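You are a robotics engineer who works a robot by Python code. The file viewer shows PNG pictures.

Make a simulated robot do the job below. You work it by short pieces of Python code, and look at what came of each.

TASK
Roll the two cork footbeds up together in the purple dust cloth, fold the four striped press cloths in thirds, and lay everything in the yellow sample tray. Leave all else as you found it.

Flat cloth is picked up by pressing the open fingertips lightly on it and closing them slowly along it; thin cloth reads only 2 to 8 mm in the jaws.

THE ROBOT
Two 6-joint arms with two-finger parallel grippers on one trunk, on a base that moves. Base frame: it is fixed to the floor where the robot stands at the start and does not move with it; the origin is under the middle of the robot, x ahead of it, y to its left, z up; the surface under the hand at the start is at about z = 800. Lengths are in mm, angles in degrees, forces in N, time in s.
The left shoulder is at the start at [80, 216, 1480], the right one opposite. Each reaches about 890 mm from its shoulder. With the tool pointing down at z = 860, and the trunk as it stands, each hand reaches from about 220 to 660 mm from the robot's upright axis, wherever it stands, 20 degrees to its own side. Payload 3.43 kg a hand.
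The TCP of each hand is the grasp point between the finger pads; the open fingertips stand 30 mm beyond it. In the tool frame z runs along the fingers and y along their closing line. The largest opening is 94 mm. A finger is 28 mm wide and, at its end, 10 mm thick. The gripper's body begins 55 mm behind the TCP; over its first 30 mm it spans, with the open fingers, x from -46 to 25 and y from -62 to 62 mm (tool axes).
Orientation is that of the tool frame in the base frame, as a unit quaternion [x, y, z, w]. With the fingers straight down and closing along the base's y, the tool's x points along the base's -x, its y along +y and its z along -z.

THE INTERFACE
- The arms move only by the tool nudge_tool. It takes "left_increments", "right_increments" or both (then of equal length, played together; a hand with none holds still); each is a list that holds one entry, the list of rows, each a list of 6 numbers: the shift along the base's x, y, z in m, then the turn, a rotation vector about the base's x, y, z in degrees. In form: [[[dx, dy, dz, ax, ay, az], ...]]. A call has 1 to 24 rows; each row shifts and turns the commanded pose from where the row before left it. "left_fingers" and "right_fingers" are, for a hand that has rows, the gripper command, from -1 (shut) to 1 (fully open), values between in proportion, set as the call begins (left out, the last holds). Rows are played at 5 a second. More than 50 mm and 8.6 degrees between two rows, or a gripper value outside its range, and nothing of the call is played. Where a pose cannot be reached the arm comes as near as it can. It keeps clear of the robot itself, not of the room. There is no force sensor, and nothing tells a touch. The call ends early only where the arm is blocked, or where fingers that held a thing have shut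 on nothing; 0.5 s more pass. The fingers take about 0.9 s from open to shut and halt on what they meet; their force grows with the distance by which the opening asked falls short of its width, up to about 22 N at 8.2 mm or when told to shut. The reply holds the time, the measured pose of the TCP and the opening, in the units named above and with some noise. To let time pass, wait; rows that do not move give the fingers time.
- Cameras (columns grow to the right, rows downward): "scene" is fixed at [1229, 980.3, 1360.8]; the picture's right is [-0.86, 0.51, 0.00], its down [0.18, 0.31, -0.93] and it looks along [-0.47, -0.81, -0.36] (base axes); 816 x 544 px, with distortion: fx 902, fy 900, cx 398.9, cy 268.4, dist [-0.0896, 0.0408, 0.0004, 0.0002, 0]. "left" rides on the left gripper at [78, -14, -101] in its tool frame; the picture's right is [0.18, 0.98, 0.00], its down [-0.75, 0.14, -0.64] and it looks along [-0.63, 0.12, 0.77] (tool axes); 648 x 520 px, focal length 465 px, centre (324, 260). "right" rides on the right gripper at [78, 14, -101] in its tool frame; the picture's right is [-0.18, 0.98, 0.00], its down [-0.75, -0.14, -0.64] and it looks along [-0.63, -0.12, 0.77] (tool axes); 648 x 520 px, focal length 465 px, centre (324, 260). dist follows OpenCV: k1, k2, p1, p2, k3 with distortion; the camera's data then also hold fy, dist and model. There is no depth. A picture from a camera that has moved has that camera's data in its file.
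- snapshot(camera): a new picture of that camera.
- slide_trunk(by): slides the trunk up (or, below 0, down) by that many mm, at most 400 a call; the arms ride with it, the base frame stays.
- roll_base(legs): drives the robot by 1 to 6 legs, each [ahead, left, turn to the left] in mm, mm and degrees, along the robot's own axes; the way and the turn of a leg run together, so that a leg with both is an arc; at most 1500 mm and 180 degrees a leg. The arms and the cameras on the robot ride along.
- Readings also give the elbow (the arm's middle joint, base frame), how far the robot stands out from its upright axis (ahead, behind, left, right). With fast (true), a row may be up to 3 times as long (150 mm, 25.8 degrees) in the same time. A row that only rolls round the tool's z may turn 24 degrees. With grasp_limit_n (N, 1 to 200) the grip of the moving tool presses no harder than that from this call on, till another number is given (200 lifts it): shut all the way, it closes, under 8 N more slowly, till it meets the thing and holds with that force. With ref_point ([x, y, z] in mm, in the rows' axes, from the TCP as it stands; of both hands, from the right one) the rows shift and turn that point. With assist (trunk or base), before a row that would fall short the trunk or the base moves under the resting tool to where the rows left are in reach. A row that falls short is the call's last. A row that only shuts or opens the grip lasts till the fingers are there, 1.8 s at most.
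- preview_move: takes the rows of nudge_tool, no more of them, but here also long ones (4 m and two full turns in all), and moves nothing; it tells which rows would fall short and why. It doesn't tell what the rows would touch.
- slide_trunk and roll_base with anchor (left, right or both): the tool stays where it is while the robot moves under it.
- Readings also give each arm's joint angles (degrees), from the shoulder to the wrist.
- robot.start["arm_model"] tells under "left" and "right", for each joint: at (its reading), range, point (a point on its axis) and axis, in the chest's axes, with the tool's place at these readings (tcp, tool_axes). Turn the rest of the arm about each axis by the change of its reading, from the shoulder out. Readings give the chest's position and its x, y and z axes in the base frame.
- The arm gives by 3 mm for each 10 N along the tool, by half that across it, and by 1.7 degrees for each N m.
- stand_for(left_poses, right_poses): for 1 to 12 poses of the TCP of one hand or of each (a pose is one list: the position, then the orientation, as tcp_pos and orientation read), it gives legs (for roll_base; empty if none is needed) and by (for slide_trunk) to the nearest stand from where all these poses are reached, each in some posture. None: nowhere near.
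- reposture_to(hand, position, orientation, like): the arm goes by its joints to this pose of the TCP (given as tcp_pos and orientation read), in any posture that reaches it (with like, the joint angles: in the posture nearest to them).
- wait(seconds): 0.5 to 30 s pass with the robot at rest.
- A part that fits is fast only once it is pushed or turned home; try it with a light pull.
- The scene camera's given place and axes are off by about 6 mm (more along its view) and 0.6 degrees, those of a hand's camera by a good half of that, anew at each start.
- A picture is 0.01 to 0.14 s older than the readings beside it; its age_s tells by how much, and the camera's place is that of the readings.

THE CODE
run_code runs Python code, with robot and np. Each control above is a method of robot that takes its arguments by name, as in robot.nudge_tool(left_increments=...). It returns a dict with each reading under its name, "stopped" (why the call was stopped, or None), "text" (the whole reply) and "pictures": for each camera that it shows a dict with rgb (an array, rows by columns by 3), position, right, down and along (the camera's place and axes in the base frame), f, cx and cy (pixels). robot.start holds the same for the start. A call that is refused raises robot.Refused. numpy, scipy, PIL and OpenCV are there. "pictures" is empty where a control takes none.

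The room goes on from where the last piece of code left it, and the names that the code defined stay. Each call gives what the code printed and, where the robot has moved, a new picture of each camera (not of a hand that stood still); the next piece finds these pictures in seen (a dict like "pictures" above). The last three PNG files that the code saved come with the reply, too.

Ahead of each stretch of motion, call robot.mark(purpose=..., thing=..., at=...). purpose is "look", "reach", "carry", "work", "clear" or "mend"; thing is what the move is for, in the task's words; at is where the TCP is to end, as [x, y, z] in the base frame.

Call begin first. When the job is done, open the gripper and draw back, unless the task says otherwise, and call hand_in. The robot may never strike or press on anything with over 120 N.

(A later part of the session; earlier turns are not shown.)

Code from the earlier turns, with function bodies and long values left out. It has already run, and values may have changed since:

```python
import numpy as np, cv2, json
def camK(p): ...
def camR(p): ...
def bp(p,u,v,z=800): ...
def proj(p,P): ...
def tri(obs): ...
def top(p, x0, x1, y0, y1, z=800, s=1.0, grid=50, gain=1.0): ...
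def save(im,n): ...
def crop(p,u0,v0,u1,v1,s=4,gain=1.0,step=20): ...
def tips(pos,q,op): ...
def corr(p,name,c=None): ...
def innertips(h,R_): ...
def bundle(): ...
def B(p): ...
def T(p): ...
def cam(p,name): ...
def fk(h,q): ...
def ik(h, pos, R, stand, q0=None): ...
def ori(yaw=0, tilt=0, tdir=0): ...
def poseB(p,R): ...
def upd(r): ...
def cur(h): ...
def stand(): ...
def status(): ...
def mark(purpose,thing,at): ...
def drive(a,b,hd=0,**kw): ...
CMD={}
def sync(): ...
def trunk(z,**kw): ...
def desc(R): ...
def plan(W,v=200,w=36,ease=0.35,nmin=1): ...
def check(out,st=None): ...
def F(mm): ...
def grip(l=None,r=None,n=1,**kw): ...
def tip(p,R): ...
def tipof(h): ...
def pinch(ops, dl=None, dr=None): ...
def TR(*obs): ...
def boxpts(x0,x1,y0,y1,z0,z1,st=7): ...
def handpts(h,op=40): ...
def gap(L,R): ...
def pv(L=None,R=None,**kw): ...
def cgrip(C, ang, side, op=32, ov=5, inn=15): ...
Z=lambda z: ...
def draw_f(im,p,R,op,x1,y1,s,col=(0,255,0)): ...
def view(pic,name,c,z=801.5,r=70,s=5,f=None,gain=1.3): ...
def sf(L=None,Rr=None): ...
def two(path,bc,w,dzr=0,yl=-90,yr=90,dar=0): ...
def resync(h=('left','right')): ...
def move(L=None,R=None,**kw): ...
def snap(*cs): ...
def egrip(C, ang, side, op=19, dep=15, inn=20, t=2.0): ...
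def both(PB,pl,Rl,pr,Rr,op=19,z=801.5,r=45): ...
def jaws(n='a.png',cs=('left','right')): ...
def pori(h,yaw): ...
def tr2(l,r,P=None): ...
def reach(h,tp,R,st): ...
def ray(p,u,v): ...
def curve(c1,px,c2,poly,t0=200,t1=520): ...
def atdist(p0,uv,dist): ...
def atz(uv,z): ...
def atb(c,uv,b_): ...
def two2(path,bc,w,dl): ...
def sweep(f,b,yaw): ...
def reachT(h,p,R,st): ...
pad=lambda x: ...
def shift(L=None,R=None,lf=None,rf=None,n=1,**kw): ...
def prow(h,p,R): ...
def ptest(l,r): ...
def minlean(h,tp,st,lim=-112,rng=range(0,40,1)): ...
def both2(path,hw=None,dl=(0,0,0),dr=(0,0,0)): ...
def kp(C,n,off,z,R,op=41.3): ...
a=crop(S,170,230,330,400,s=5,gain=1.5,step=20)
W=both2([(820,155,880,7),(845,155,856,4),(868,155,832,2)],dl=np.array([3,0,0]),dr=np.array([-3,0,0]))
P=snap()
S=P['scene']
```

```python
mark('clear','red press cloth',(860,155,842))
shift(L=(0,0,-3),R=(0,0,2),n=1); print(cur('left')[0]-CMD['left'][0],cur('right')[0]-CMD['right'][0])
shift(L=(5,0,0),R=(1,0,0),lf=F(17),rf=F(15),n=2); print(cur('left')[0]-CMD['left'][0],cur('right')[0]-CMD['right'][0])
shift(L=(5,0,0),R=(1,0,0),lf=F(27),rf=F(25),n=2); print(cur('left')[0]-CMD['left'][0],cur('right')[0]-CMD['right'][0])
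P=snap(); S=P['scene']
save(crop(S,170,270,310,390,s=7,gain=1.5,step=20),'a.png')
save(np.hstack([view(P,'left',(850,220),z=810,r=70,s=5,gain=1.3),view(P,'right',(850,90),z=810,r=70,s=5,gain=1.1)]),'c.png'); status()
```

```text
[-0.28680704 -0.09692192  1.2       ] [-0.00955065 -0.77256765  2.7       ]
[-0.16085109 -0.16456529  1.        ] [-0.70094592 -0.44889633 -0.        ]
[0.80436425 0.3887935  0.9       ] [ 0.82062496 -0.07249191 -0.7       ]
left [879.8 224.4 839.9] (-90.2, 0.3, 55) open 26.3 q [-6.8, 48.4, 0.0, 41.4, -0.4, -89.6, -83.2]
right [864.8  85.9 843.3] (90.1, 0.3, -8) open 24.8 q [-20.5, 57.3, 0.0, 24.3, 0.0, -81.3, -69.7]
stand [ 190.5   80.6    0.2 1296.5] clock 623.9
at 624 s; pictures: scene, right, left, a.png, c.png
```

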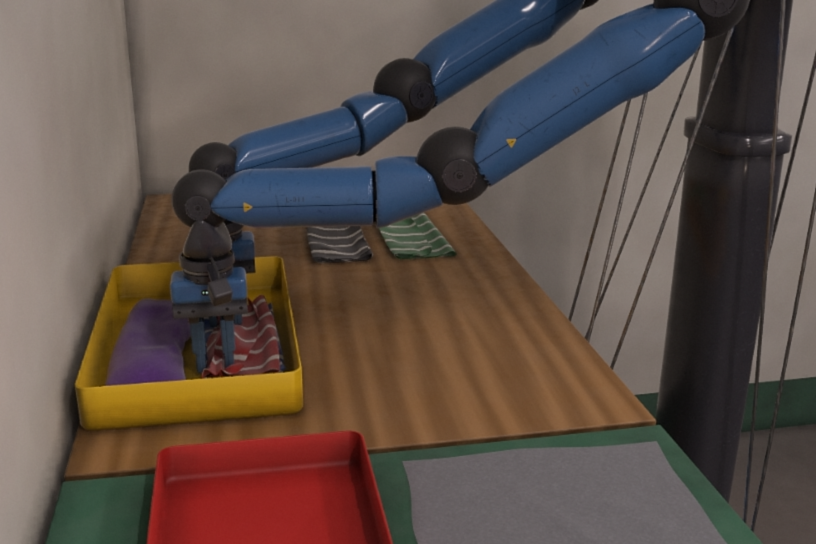

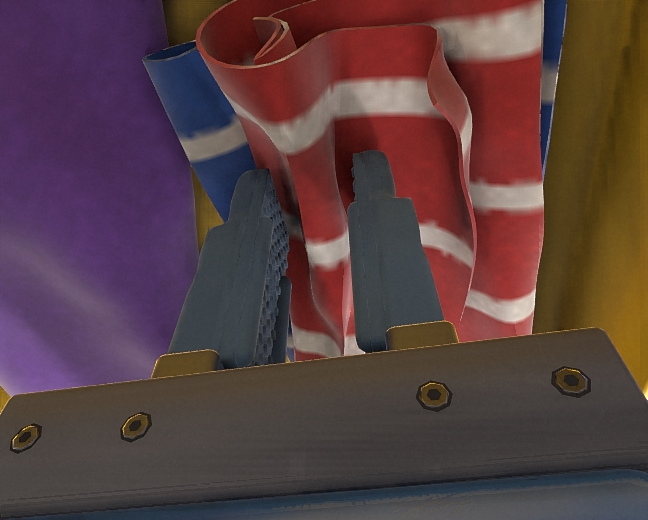

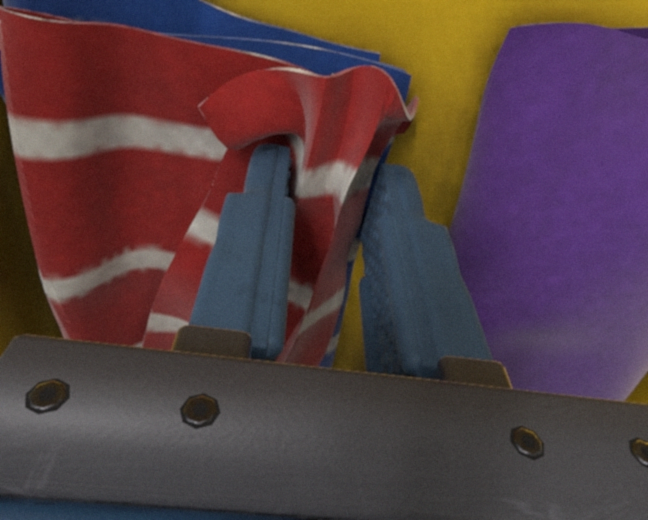

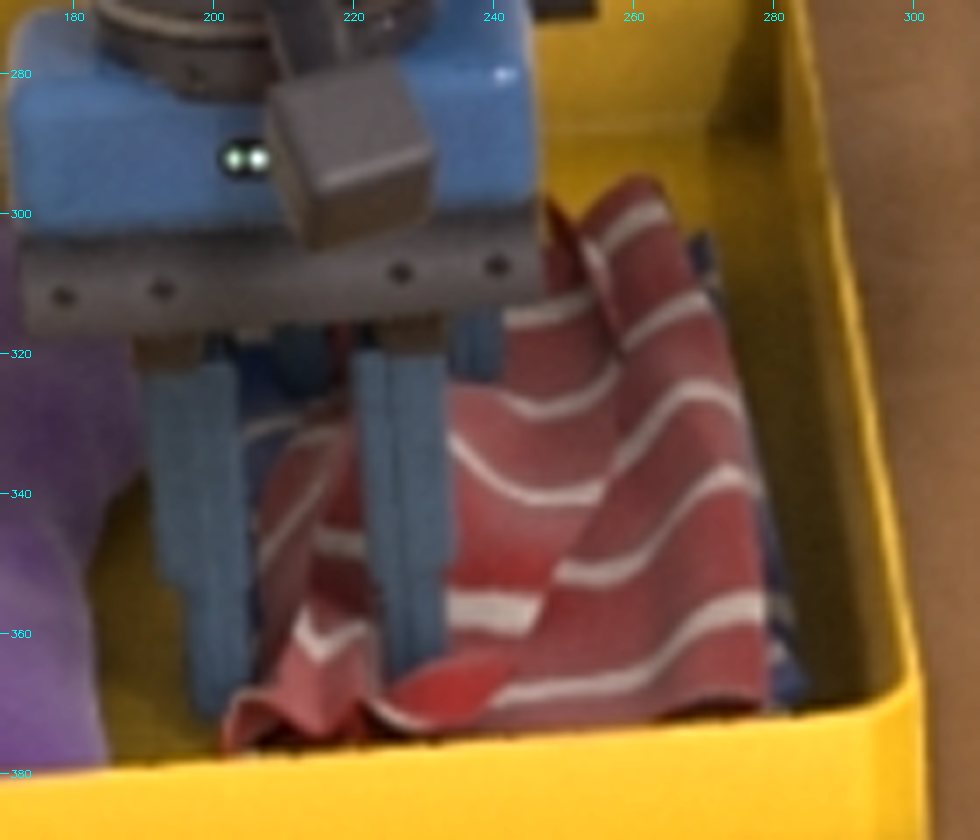

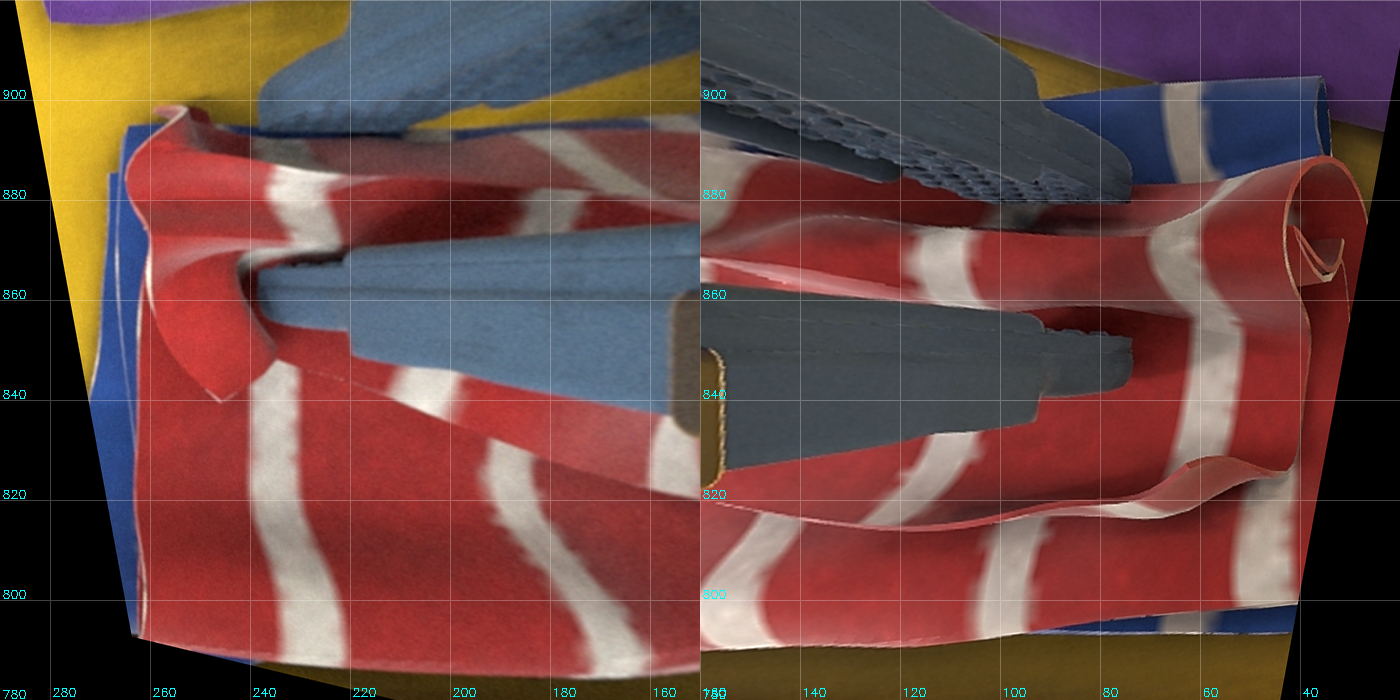

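```python
mark('work','red press cloth',(875,155,839))
move(L=[((878,224,852),ori(-90,0,0)),((872,224,866),ori(-90,0,0))],R=[((864,86,853),ori(90,0,0)),((859,86,866),ori(90,0,0))],v=80,nmin=2)
move(L=[((858,222,866),ori(-90,0,0)),((855,222,858),ori(-90,0,0))],R=[((846,86,866),ori(90,0,0)),((843,86,858),ori(90,0,0))],lf=F(3),rf=F(3),v=60,nmin=3)
P=snap(); S=P['scene']
save(crop(S,170,270,310,390,s=7,gain=1.5,step=20),'a.png')
save(np.hstack([view(P,'left',(850,220),z=810,r=70,s=5,gain=1.3),view(P,'right',(850,90),z=810,r=70,s=5,gain=1.1)]),'c.png'); status()
```

```text
left at [872.6 223.5 865.5] err [ 0.6 -0.5 -0.5] (-90.2, 0.4, 73) open 26.6
right at [859.7  86.1 865. ] err [ 0.7  0.1 -1. ] (90.1, 0.2, 10) open 24.8
left at [855.6 221.7 857.7] err [ 0.6 -0.3 -0.3] (-90.2, 0.4, 73) open 3.2
right at [843.6  85.9 857.6] err [ 0.6 -0.1 -0.4] (90.1, 0.2, 10) open 3.6
left [855.6 221.7 857.7] (-90.2, 0.4, 73) open 3.2 q [-7.3, 41.8, 0.0, 57.0, -0.3, -98.7, -82.7]
right [843.6  85.9 857.6] (90.1, 0.2, 10) open 3.6 q [-21.2, 48.0, 0.0, 45.3, 0.0, -93.1, -69.0]
stand [ 191.2   80.6    0.2 1296.5] clock 626.9
at 627 s; pictures: scene, right, left, a.png, c.png
```

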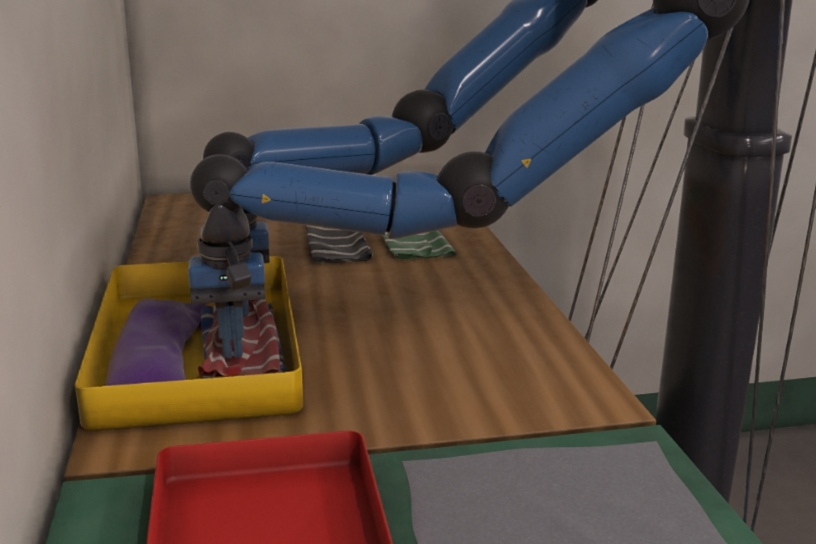

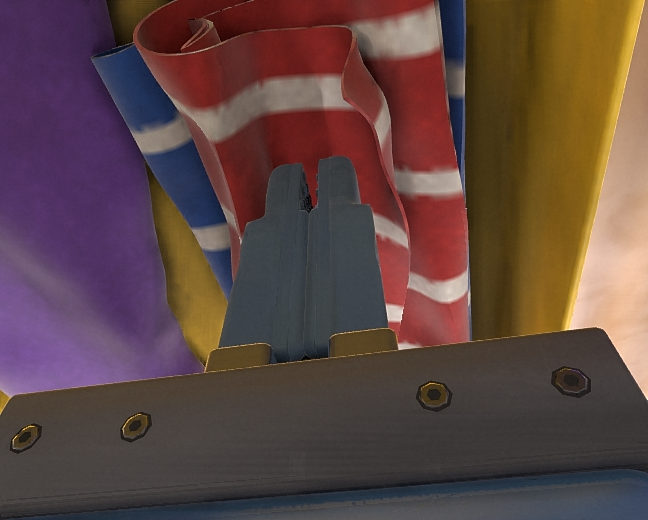

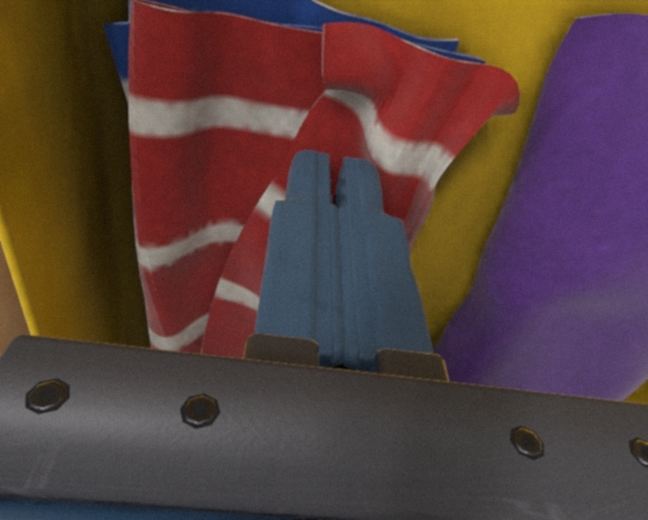

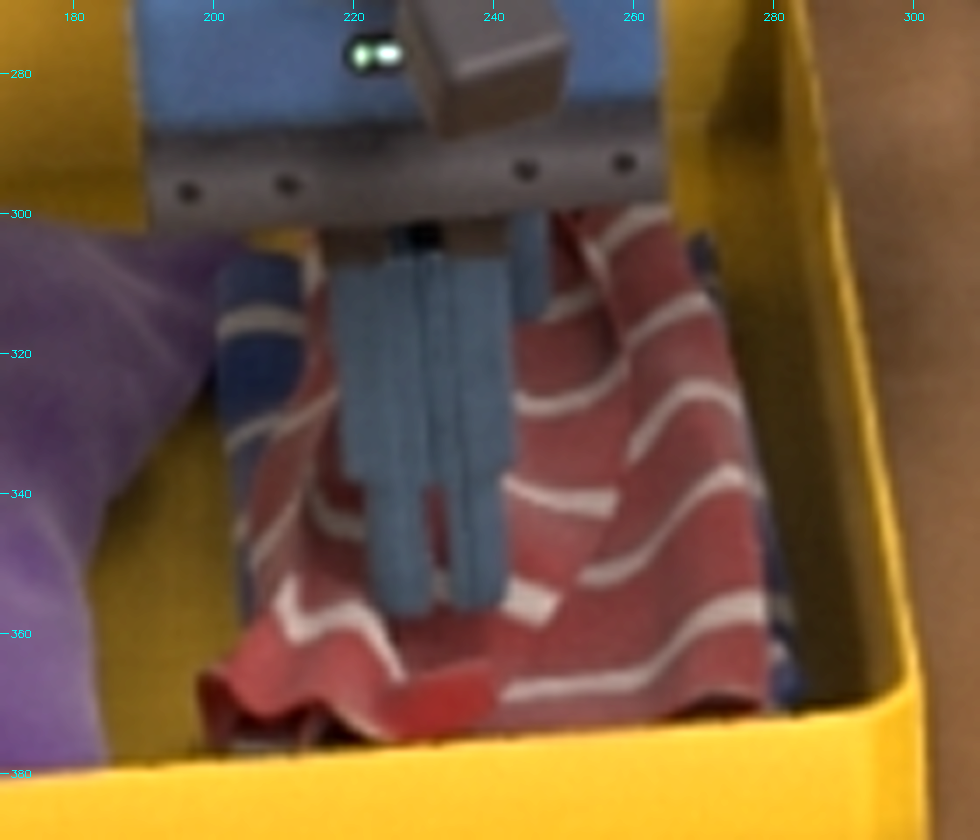

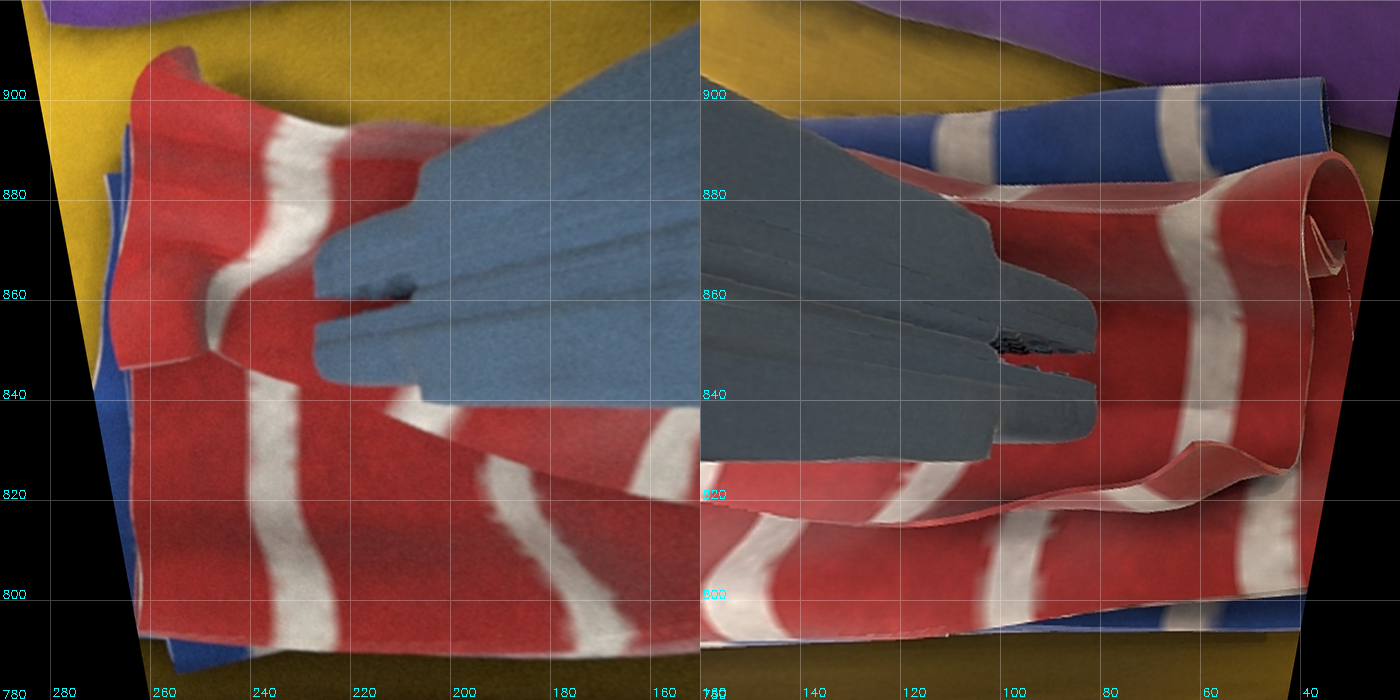

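```python
move(L=[((855,222,838.5),ori(-90,0,0))],R=[((843,86,838.8),ori(90,0,0))],v=50,nmin=2)
for o0,o1 in zip((3,14,26),(14,26,40)):
    k=(o1-o0)/2
    shift(L=(k,0,0),R=(k,0,0),lf=F(o1),rf=F(o1),n=2); print(o1,(cur('left')[0]-CMD['left'][0]).round(1),(cur('right')[0]-CMD['right'][0]).round(1))
P=snap(); S=P['scene']
save(crop(S,170,270,310,390,s=7,gain=1.5,step=20),'a.png')
save(np.hstack([view(P,'left',(850,220),z=810,r=70,s=5,gain=1.3),view(P,'right',(850,90),z=810,r=70,s=5,gain=1.1)]),'c.png'); status()
```

```text
left at [854.9 221.8 840.6] err [-0.1 -0.2  2.1] (-90.2, 0.3, 55) open 2.9
right at [843.2  85.9 839.4] err [ 0.2 -0.1  0.6] (90.1, 0.1, 145) open 0.0
14 [-1.4 -0.1  2.2] [-1.1 -0.1  1. ]
26 [-1.  -0.1  2.1] [-0.7  0.   1.5]
40 [-0.  -0.1  1.2] [-0.4 -0.3  1.6]
left [873.5 221.9 839.7] (-90.2, 0.4, 89) open 39.6 q [-7.1, 46.9, 0.0, 44.1, -0.4, -91.1, -83.0]
right [861.1  85.7 840.4] (90.1, 0.3, 10) open 39.6 q [-20.6, 55.6, 0.0, 27.0, 0.0, -82.4, -69.6]
stand [ 189.8   80.4    0.2 1296.5] clock 631.5
at 632 s; pictures: scene, right, left, a.png, c.png
```

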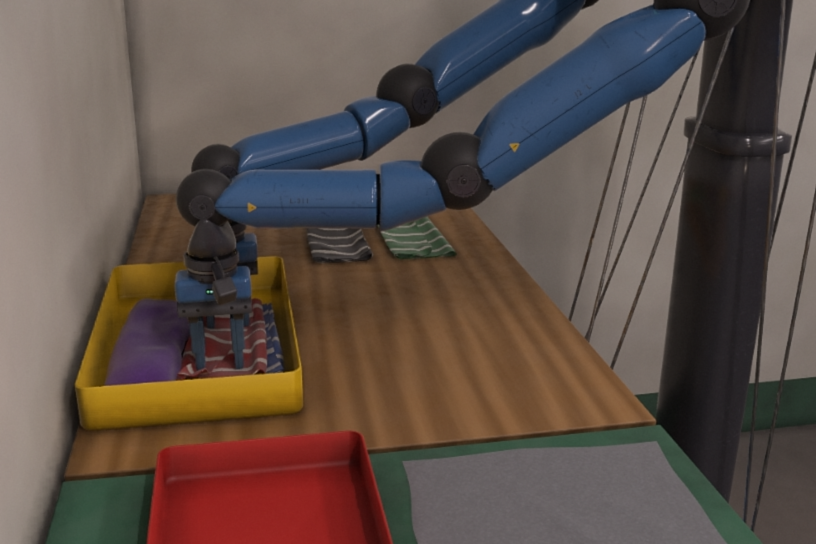

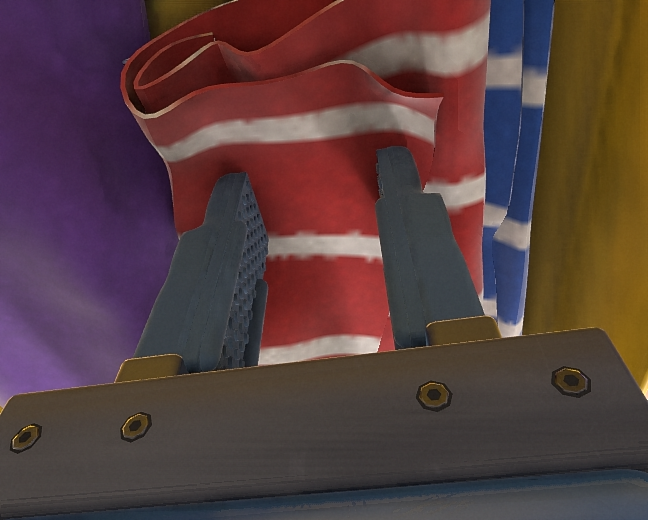

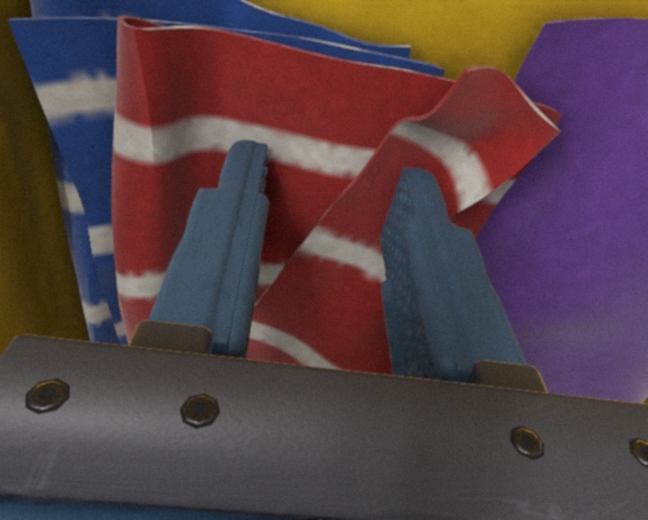

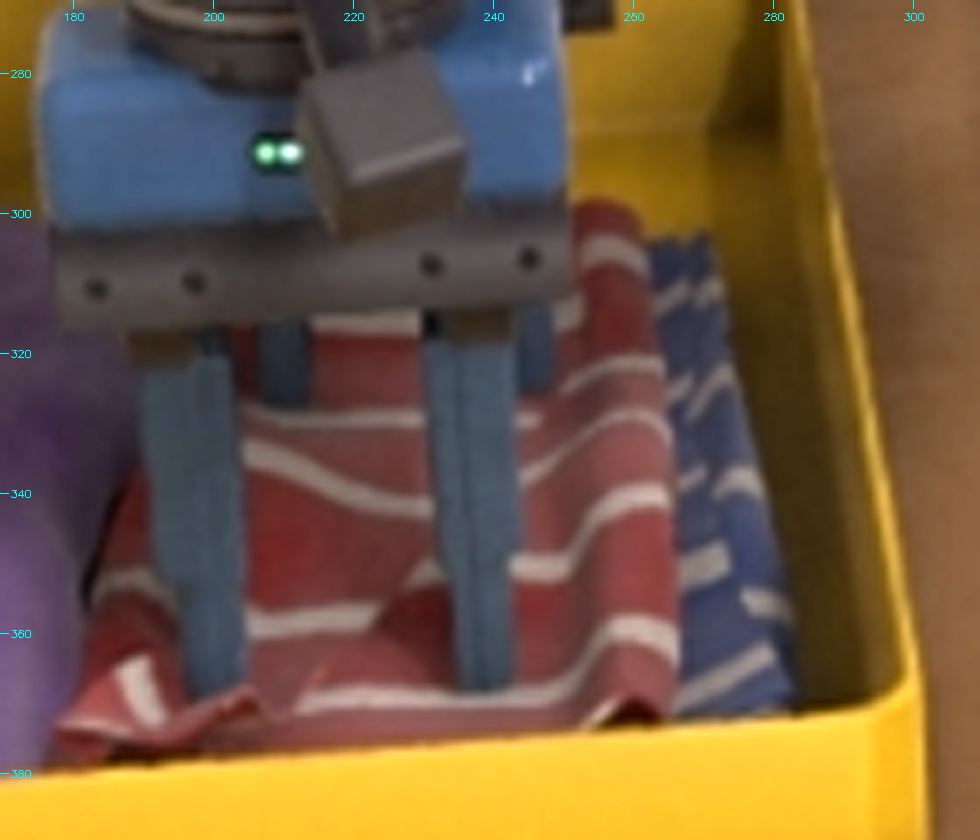

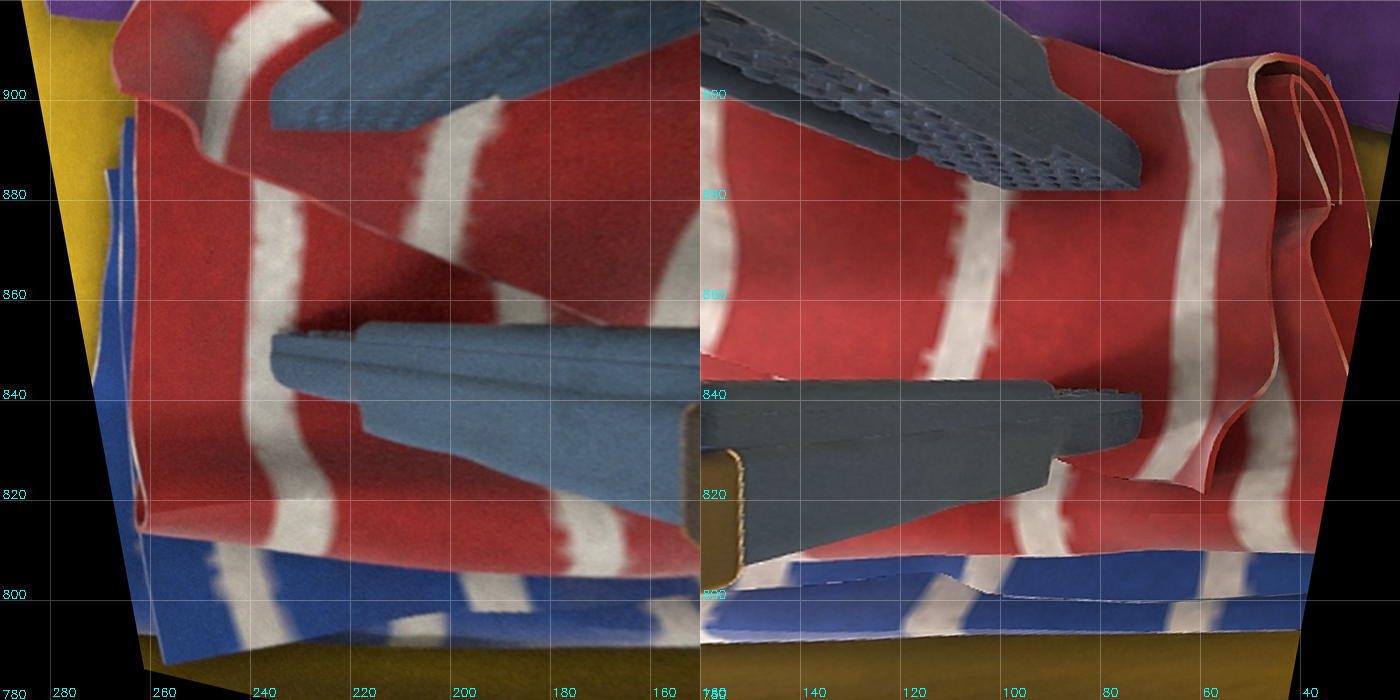

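```python
mark('mend','red press cloth',(835,165,839))
RLt=ori(-90,1.3,0); RRt=ori(90,1.3,0)
move(R=[((861,86,847),RRt),((856,110,847),RRt),((855,112,838.8),RRt)],L=[((873,222,838.6),RLt)]*1+[((873,222,838.5),RLt),((873,222,838.4),RLt)],rf=F(50),v=50,nmin=4)
P=snap(); a=np.hstack([view(P,'left',(850,220),z=810,r=70,s=5,gain=1.3),view(P,'right',(850,90),z=810,r=70,s=5,gain=1.1)])
save(a,'c.png'); status()
```

```text
left at [872.8 221.9 839.6] err [-0.2 -0.1  1.2] (-90.2, 1.3, 10) open 40.0
right at [855.2 111.9 840. ] err [ 0.2 -0.1  1.2] (90.1, 1.3, -8) open 50.4
left [872.8 221.9 839.6] (-90.2, 1.3, 10) open 40.0 q [-7.1, 45.3, 0.0, 47.0, -0.4, -91.1, -83.0]
right [855.2 111.9 840. ] (90.1, 1.3, -8) open 50.4 q [-23.2, 56.5, 0.0, 25.1, -0.7, -80.5, -66.9]
stand [ 189.9   80.4    0.2 1296.6] clock 633.1
at 633 s; pictures: scene, right, c.png
```

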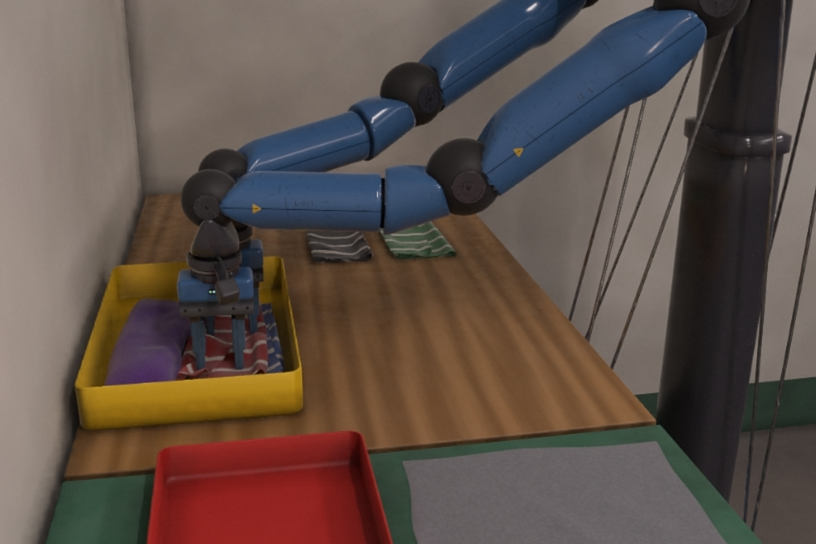

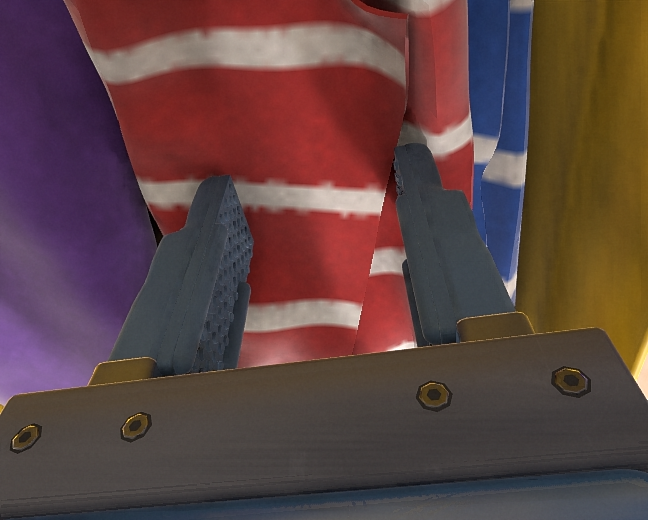

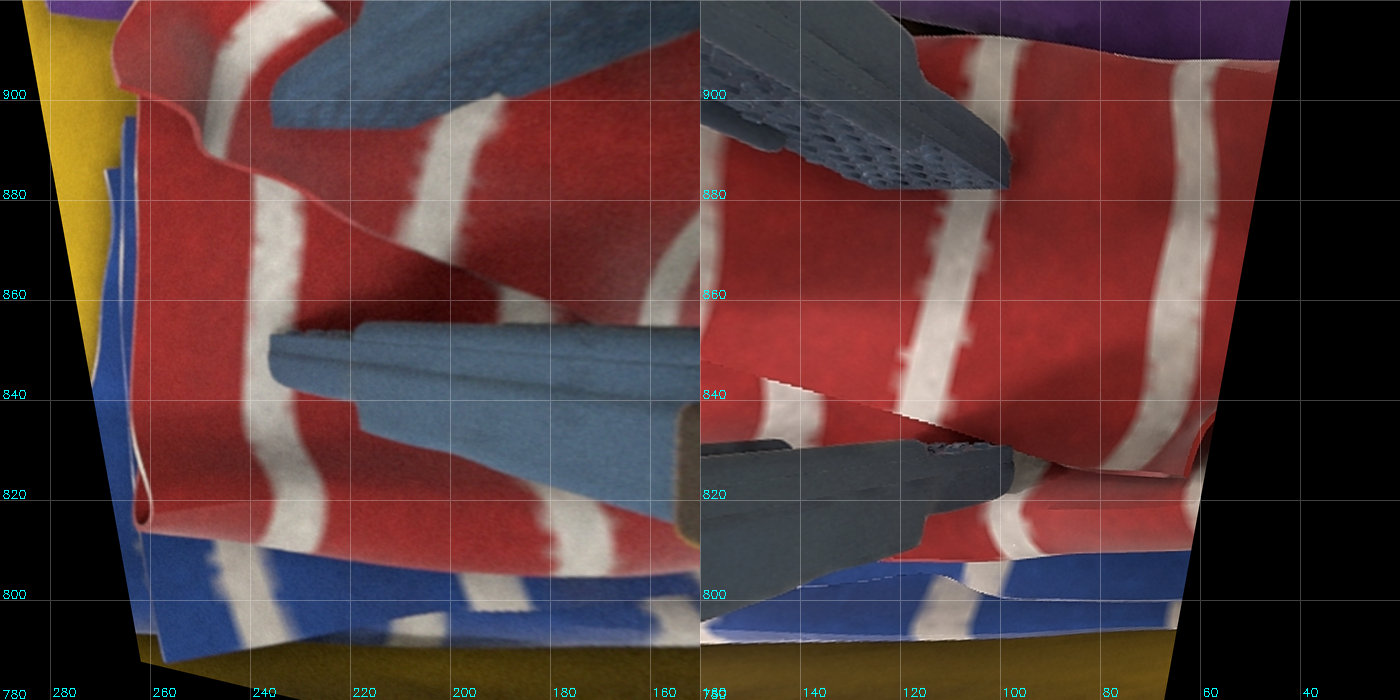

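```python
shift(L=(-29,0,0),R=(-25,0,0),n=4)
P=snap(); S=P['scene']
save(crop(S,170,270,310,390,s=7,gain=1.5,step=20),'a.png')
save(np.hstack([view(P,'left',(850,220),z=810,r=80,s=4.5,gain=1.3),view(P,'right',(850,100),z=810,r=80,s=4.5,gain=1.1)]),'c.png'); status()
```

```text
left [845.3 222.2 839.9] (-90.2, 1.7, 7) open 40.0 q [-7.4, 38.4, 0.0, 60.0, -0.4, -96.6, -82.7]
right [831.1 112.3 840.2] (90.1, 1.5, -3) open 50.0 q [-24.1, 47.0, 0.0, 43.9, -0.7, -89.7, -66.1]
stand [ 190.2   80.5    0.2 1296.5] clock 634.4
at 635 s; pictures: scene, right, left, a.png, c.png
```

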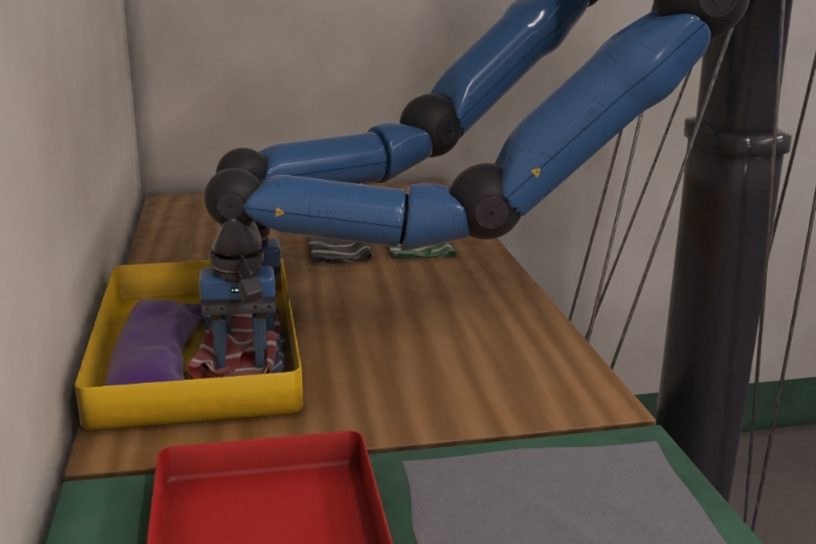

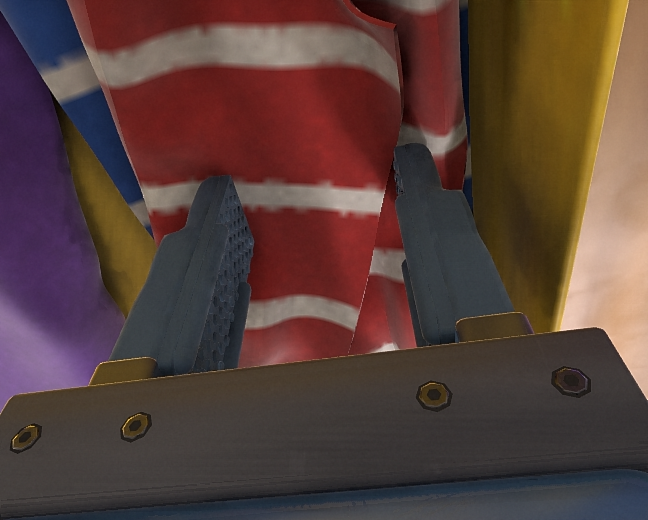

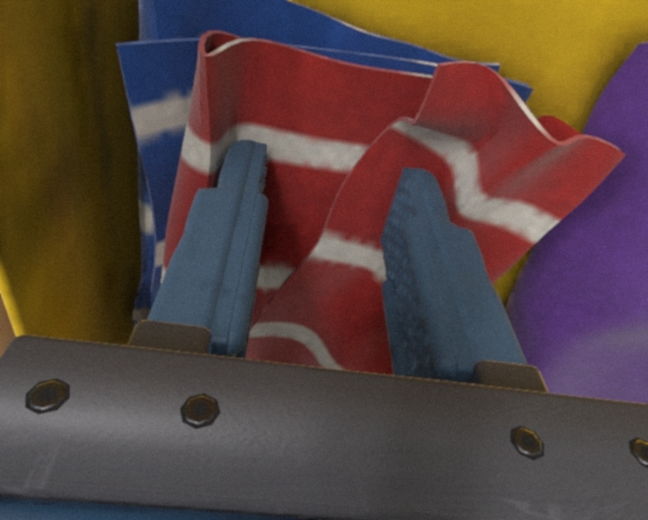

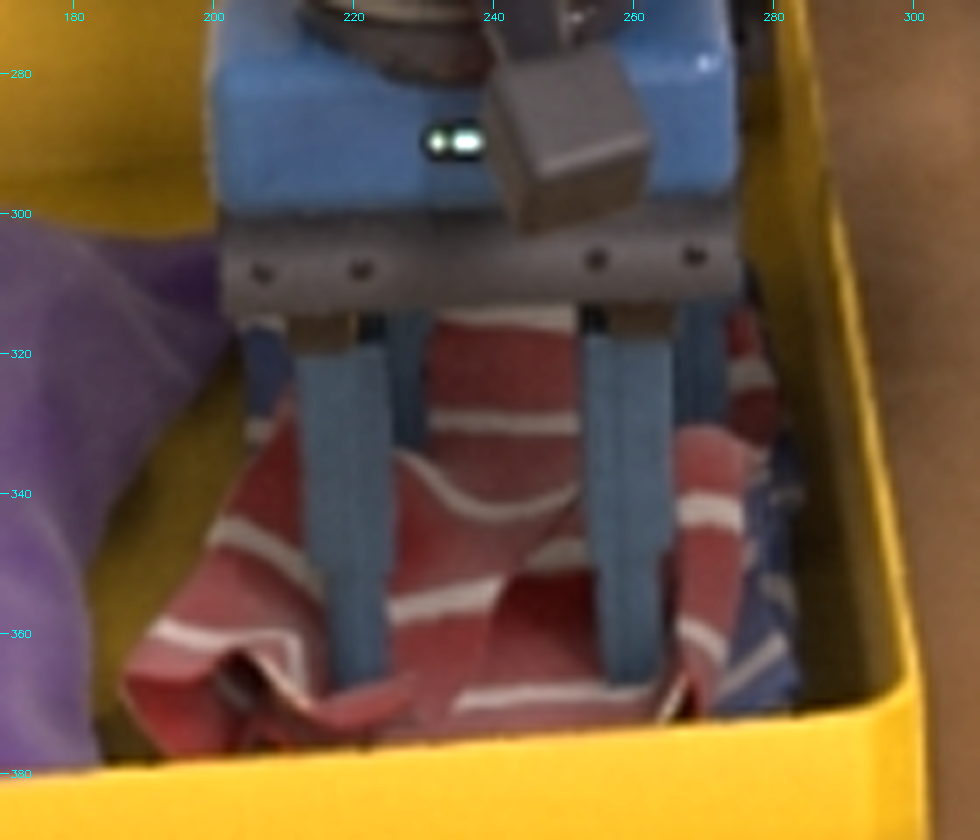

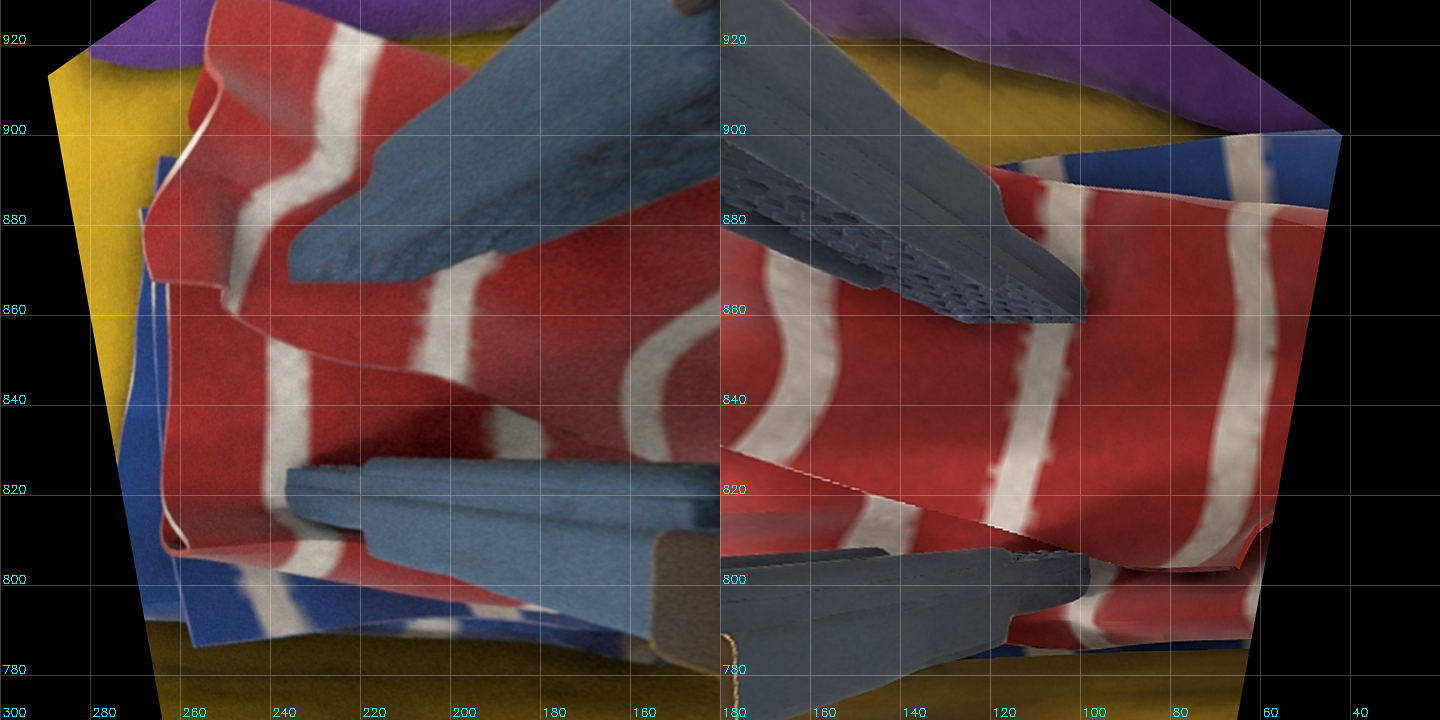

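```python
shift(L=(-6,0,0),R=(7,0,0),lf=F(28),n=2)
shift(L=(-6,0,0),R=(7,0,0),lf=F(16),n=2)
P=snap(); S=P['scene']
save(crop(S,170,270,310,390,s=7,gain=1.5,step=20),'a.png')
save(np.hstack([view(P,'left',(850,220),z=810,r=80,s=4.5,gain=1.3),view(P,'right',(850,100),z=810,r=80,s=4.5,gain=1.1)]),'c.png'); status()
```

```text
left [833.2 221.9 839.8] (-90.2, 1.5, 13) open 14.8 q [-7.6, 36.1, 0.0, 63.9, -0.6, -98.6, -82.5]
right [843.4 111.9 839.7] (90.1, 1.1, -3) open 50.4 q [-23.6, 51.3, 0.0, 35.5, -0.6, -85.8, -66.6]
stand [ 189.9   80.5    0.2 1296.5] clock 636.2
at 637 s; pictures: scene, right, left, a.png, c.png
```

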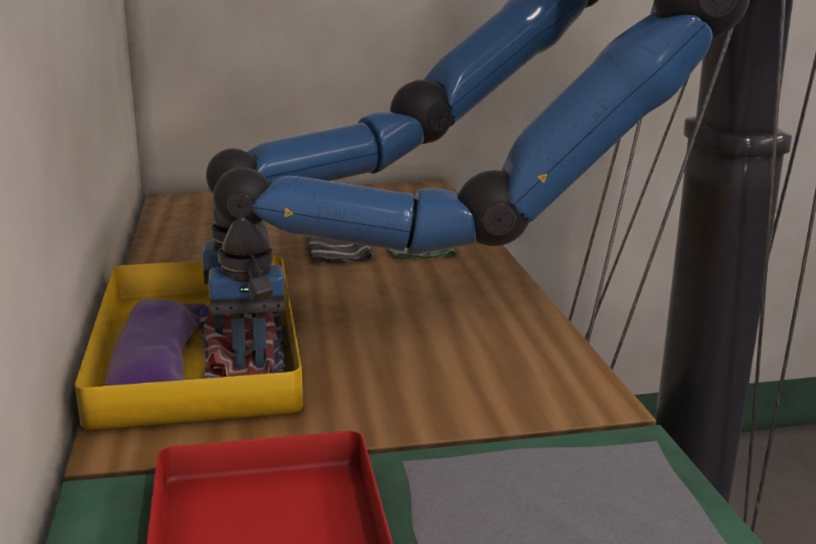

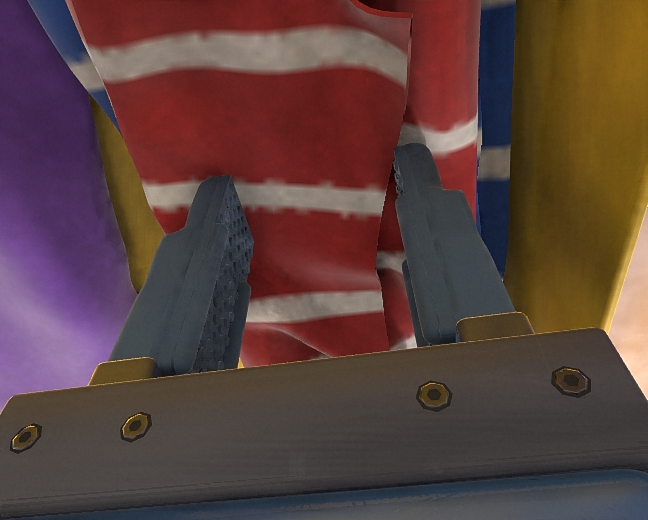

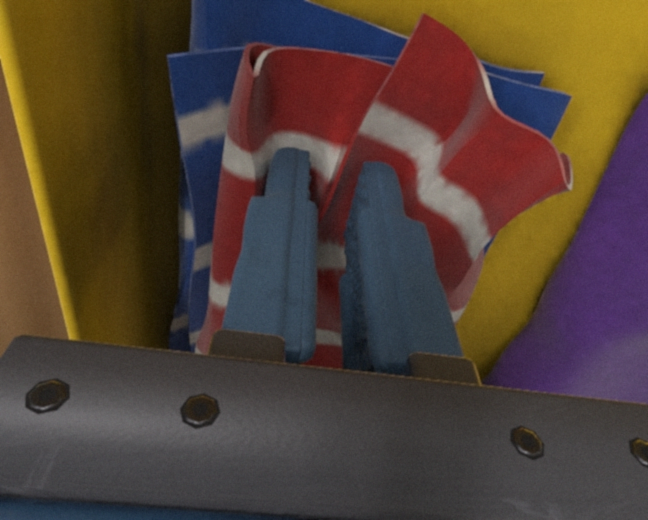

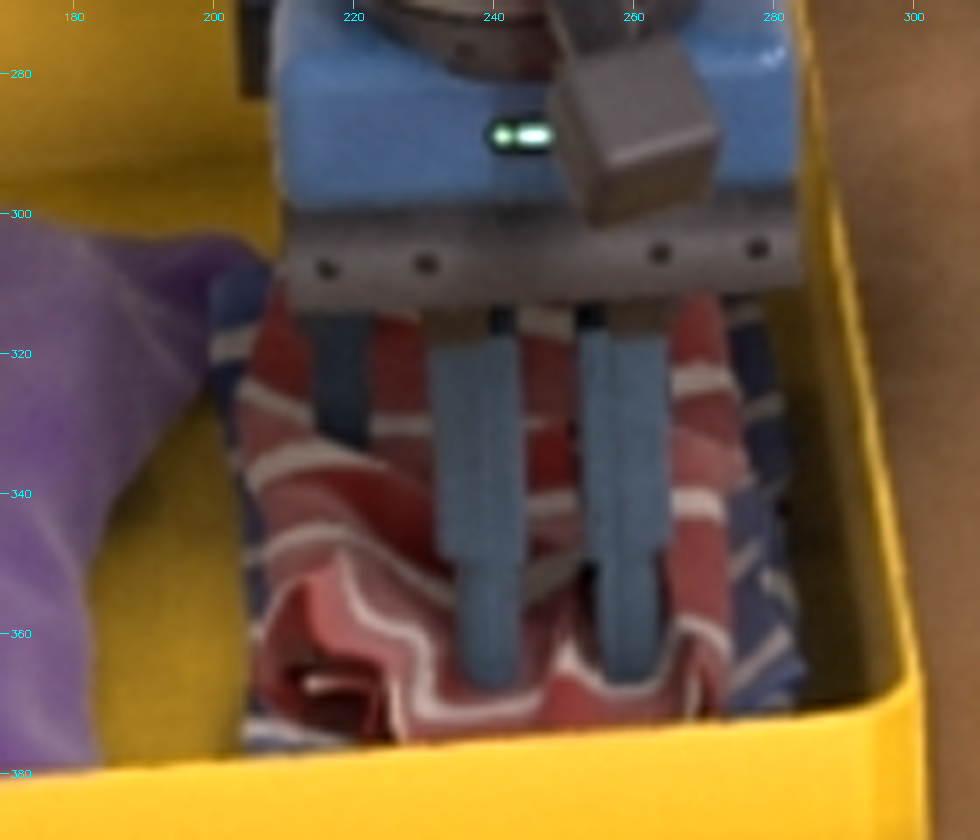

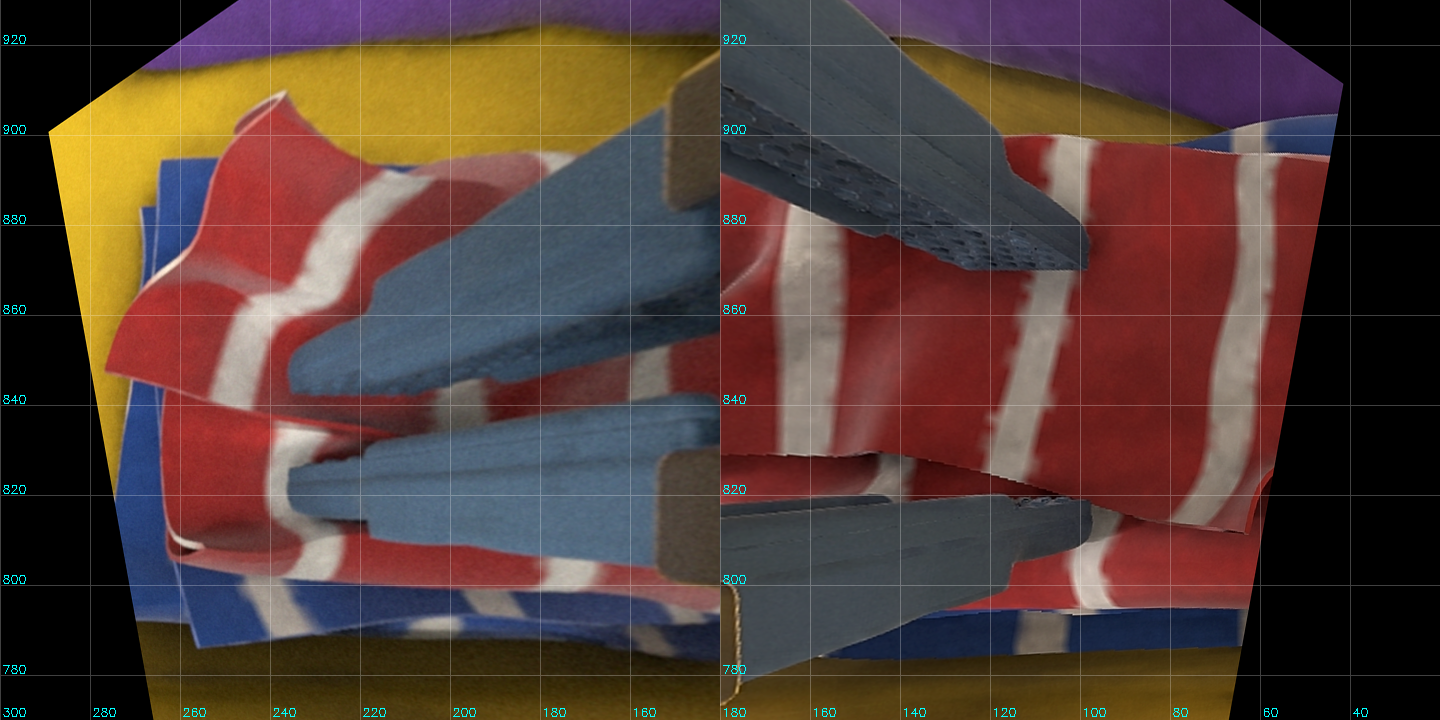

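```python
shift(L=(6,0,0),lf=F(28),n=2)
shift(L=(6,0,0),lf=F(40),n=2)
move(L=[((845,224,852),ori(-90,0,0)),((855,236,885),ori(-90,0,0))],v=80,nmin=3)
P=snap(); S=P['scene']
save(crop(S,170,270,310,390,s=7,gain=1.5,step=20),'a.png')
save(crop(P['left'],100,0,600,370,s=2,gain=1.5),'b.png')
save(view(P,'left',(855,210),z=812,r=80,s=6,gain=1.3),'c.png'); status()
```

```text
left at [854.8 236.1 884.7] err [-0.2  0.1 -0.3] (-90.2, 0.3, 118) open 40.3
left [854.8 236.1 884.7] (-90.2, 0.3, 118) open 40.3 q [-5.9, 42.1, 0.0, 61.3, -0.2, -103.5, -84.2]
right [843.8 111.9 839.7] (90.1, 1.3, -8) open 50.4 q [-23.6, 51.4, 0.0, 35.4, -0.6, -85.8, -66.5]
stand [ 190.1   80.5    0.2 1296.5] clock 640.2
at 640 s; pictures: scene, left, a.png, b.png, c.png
```

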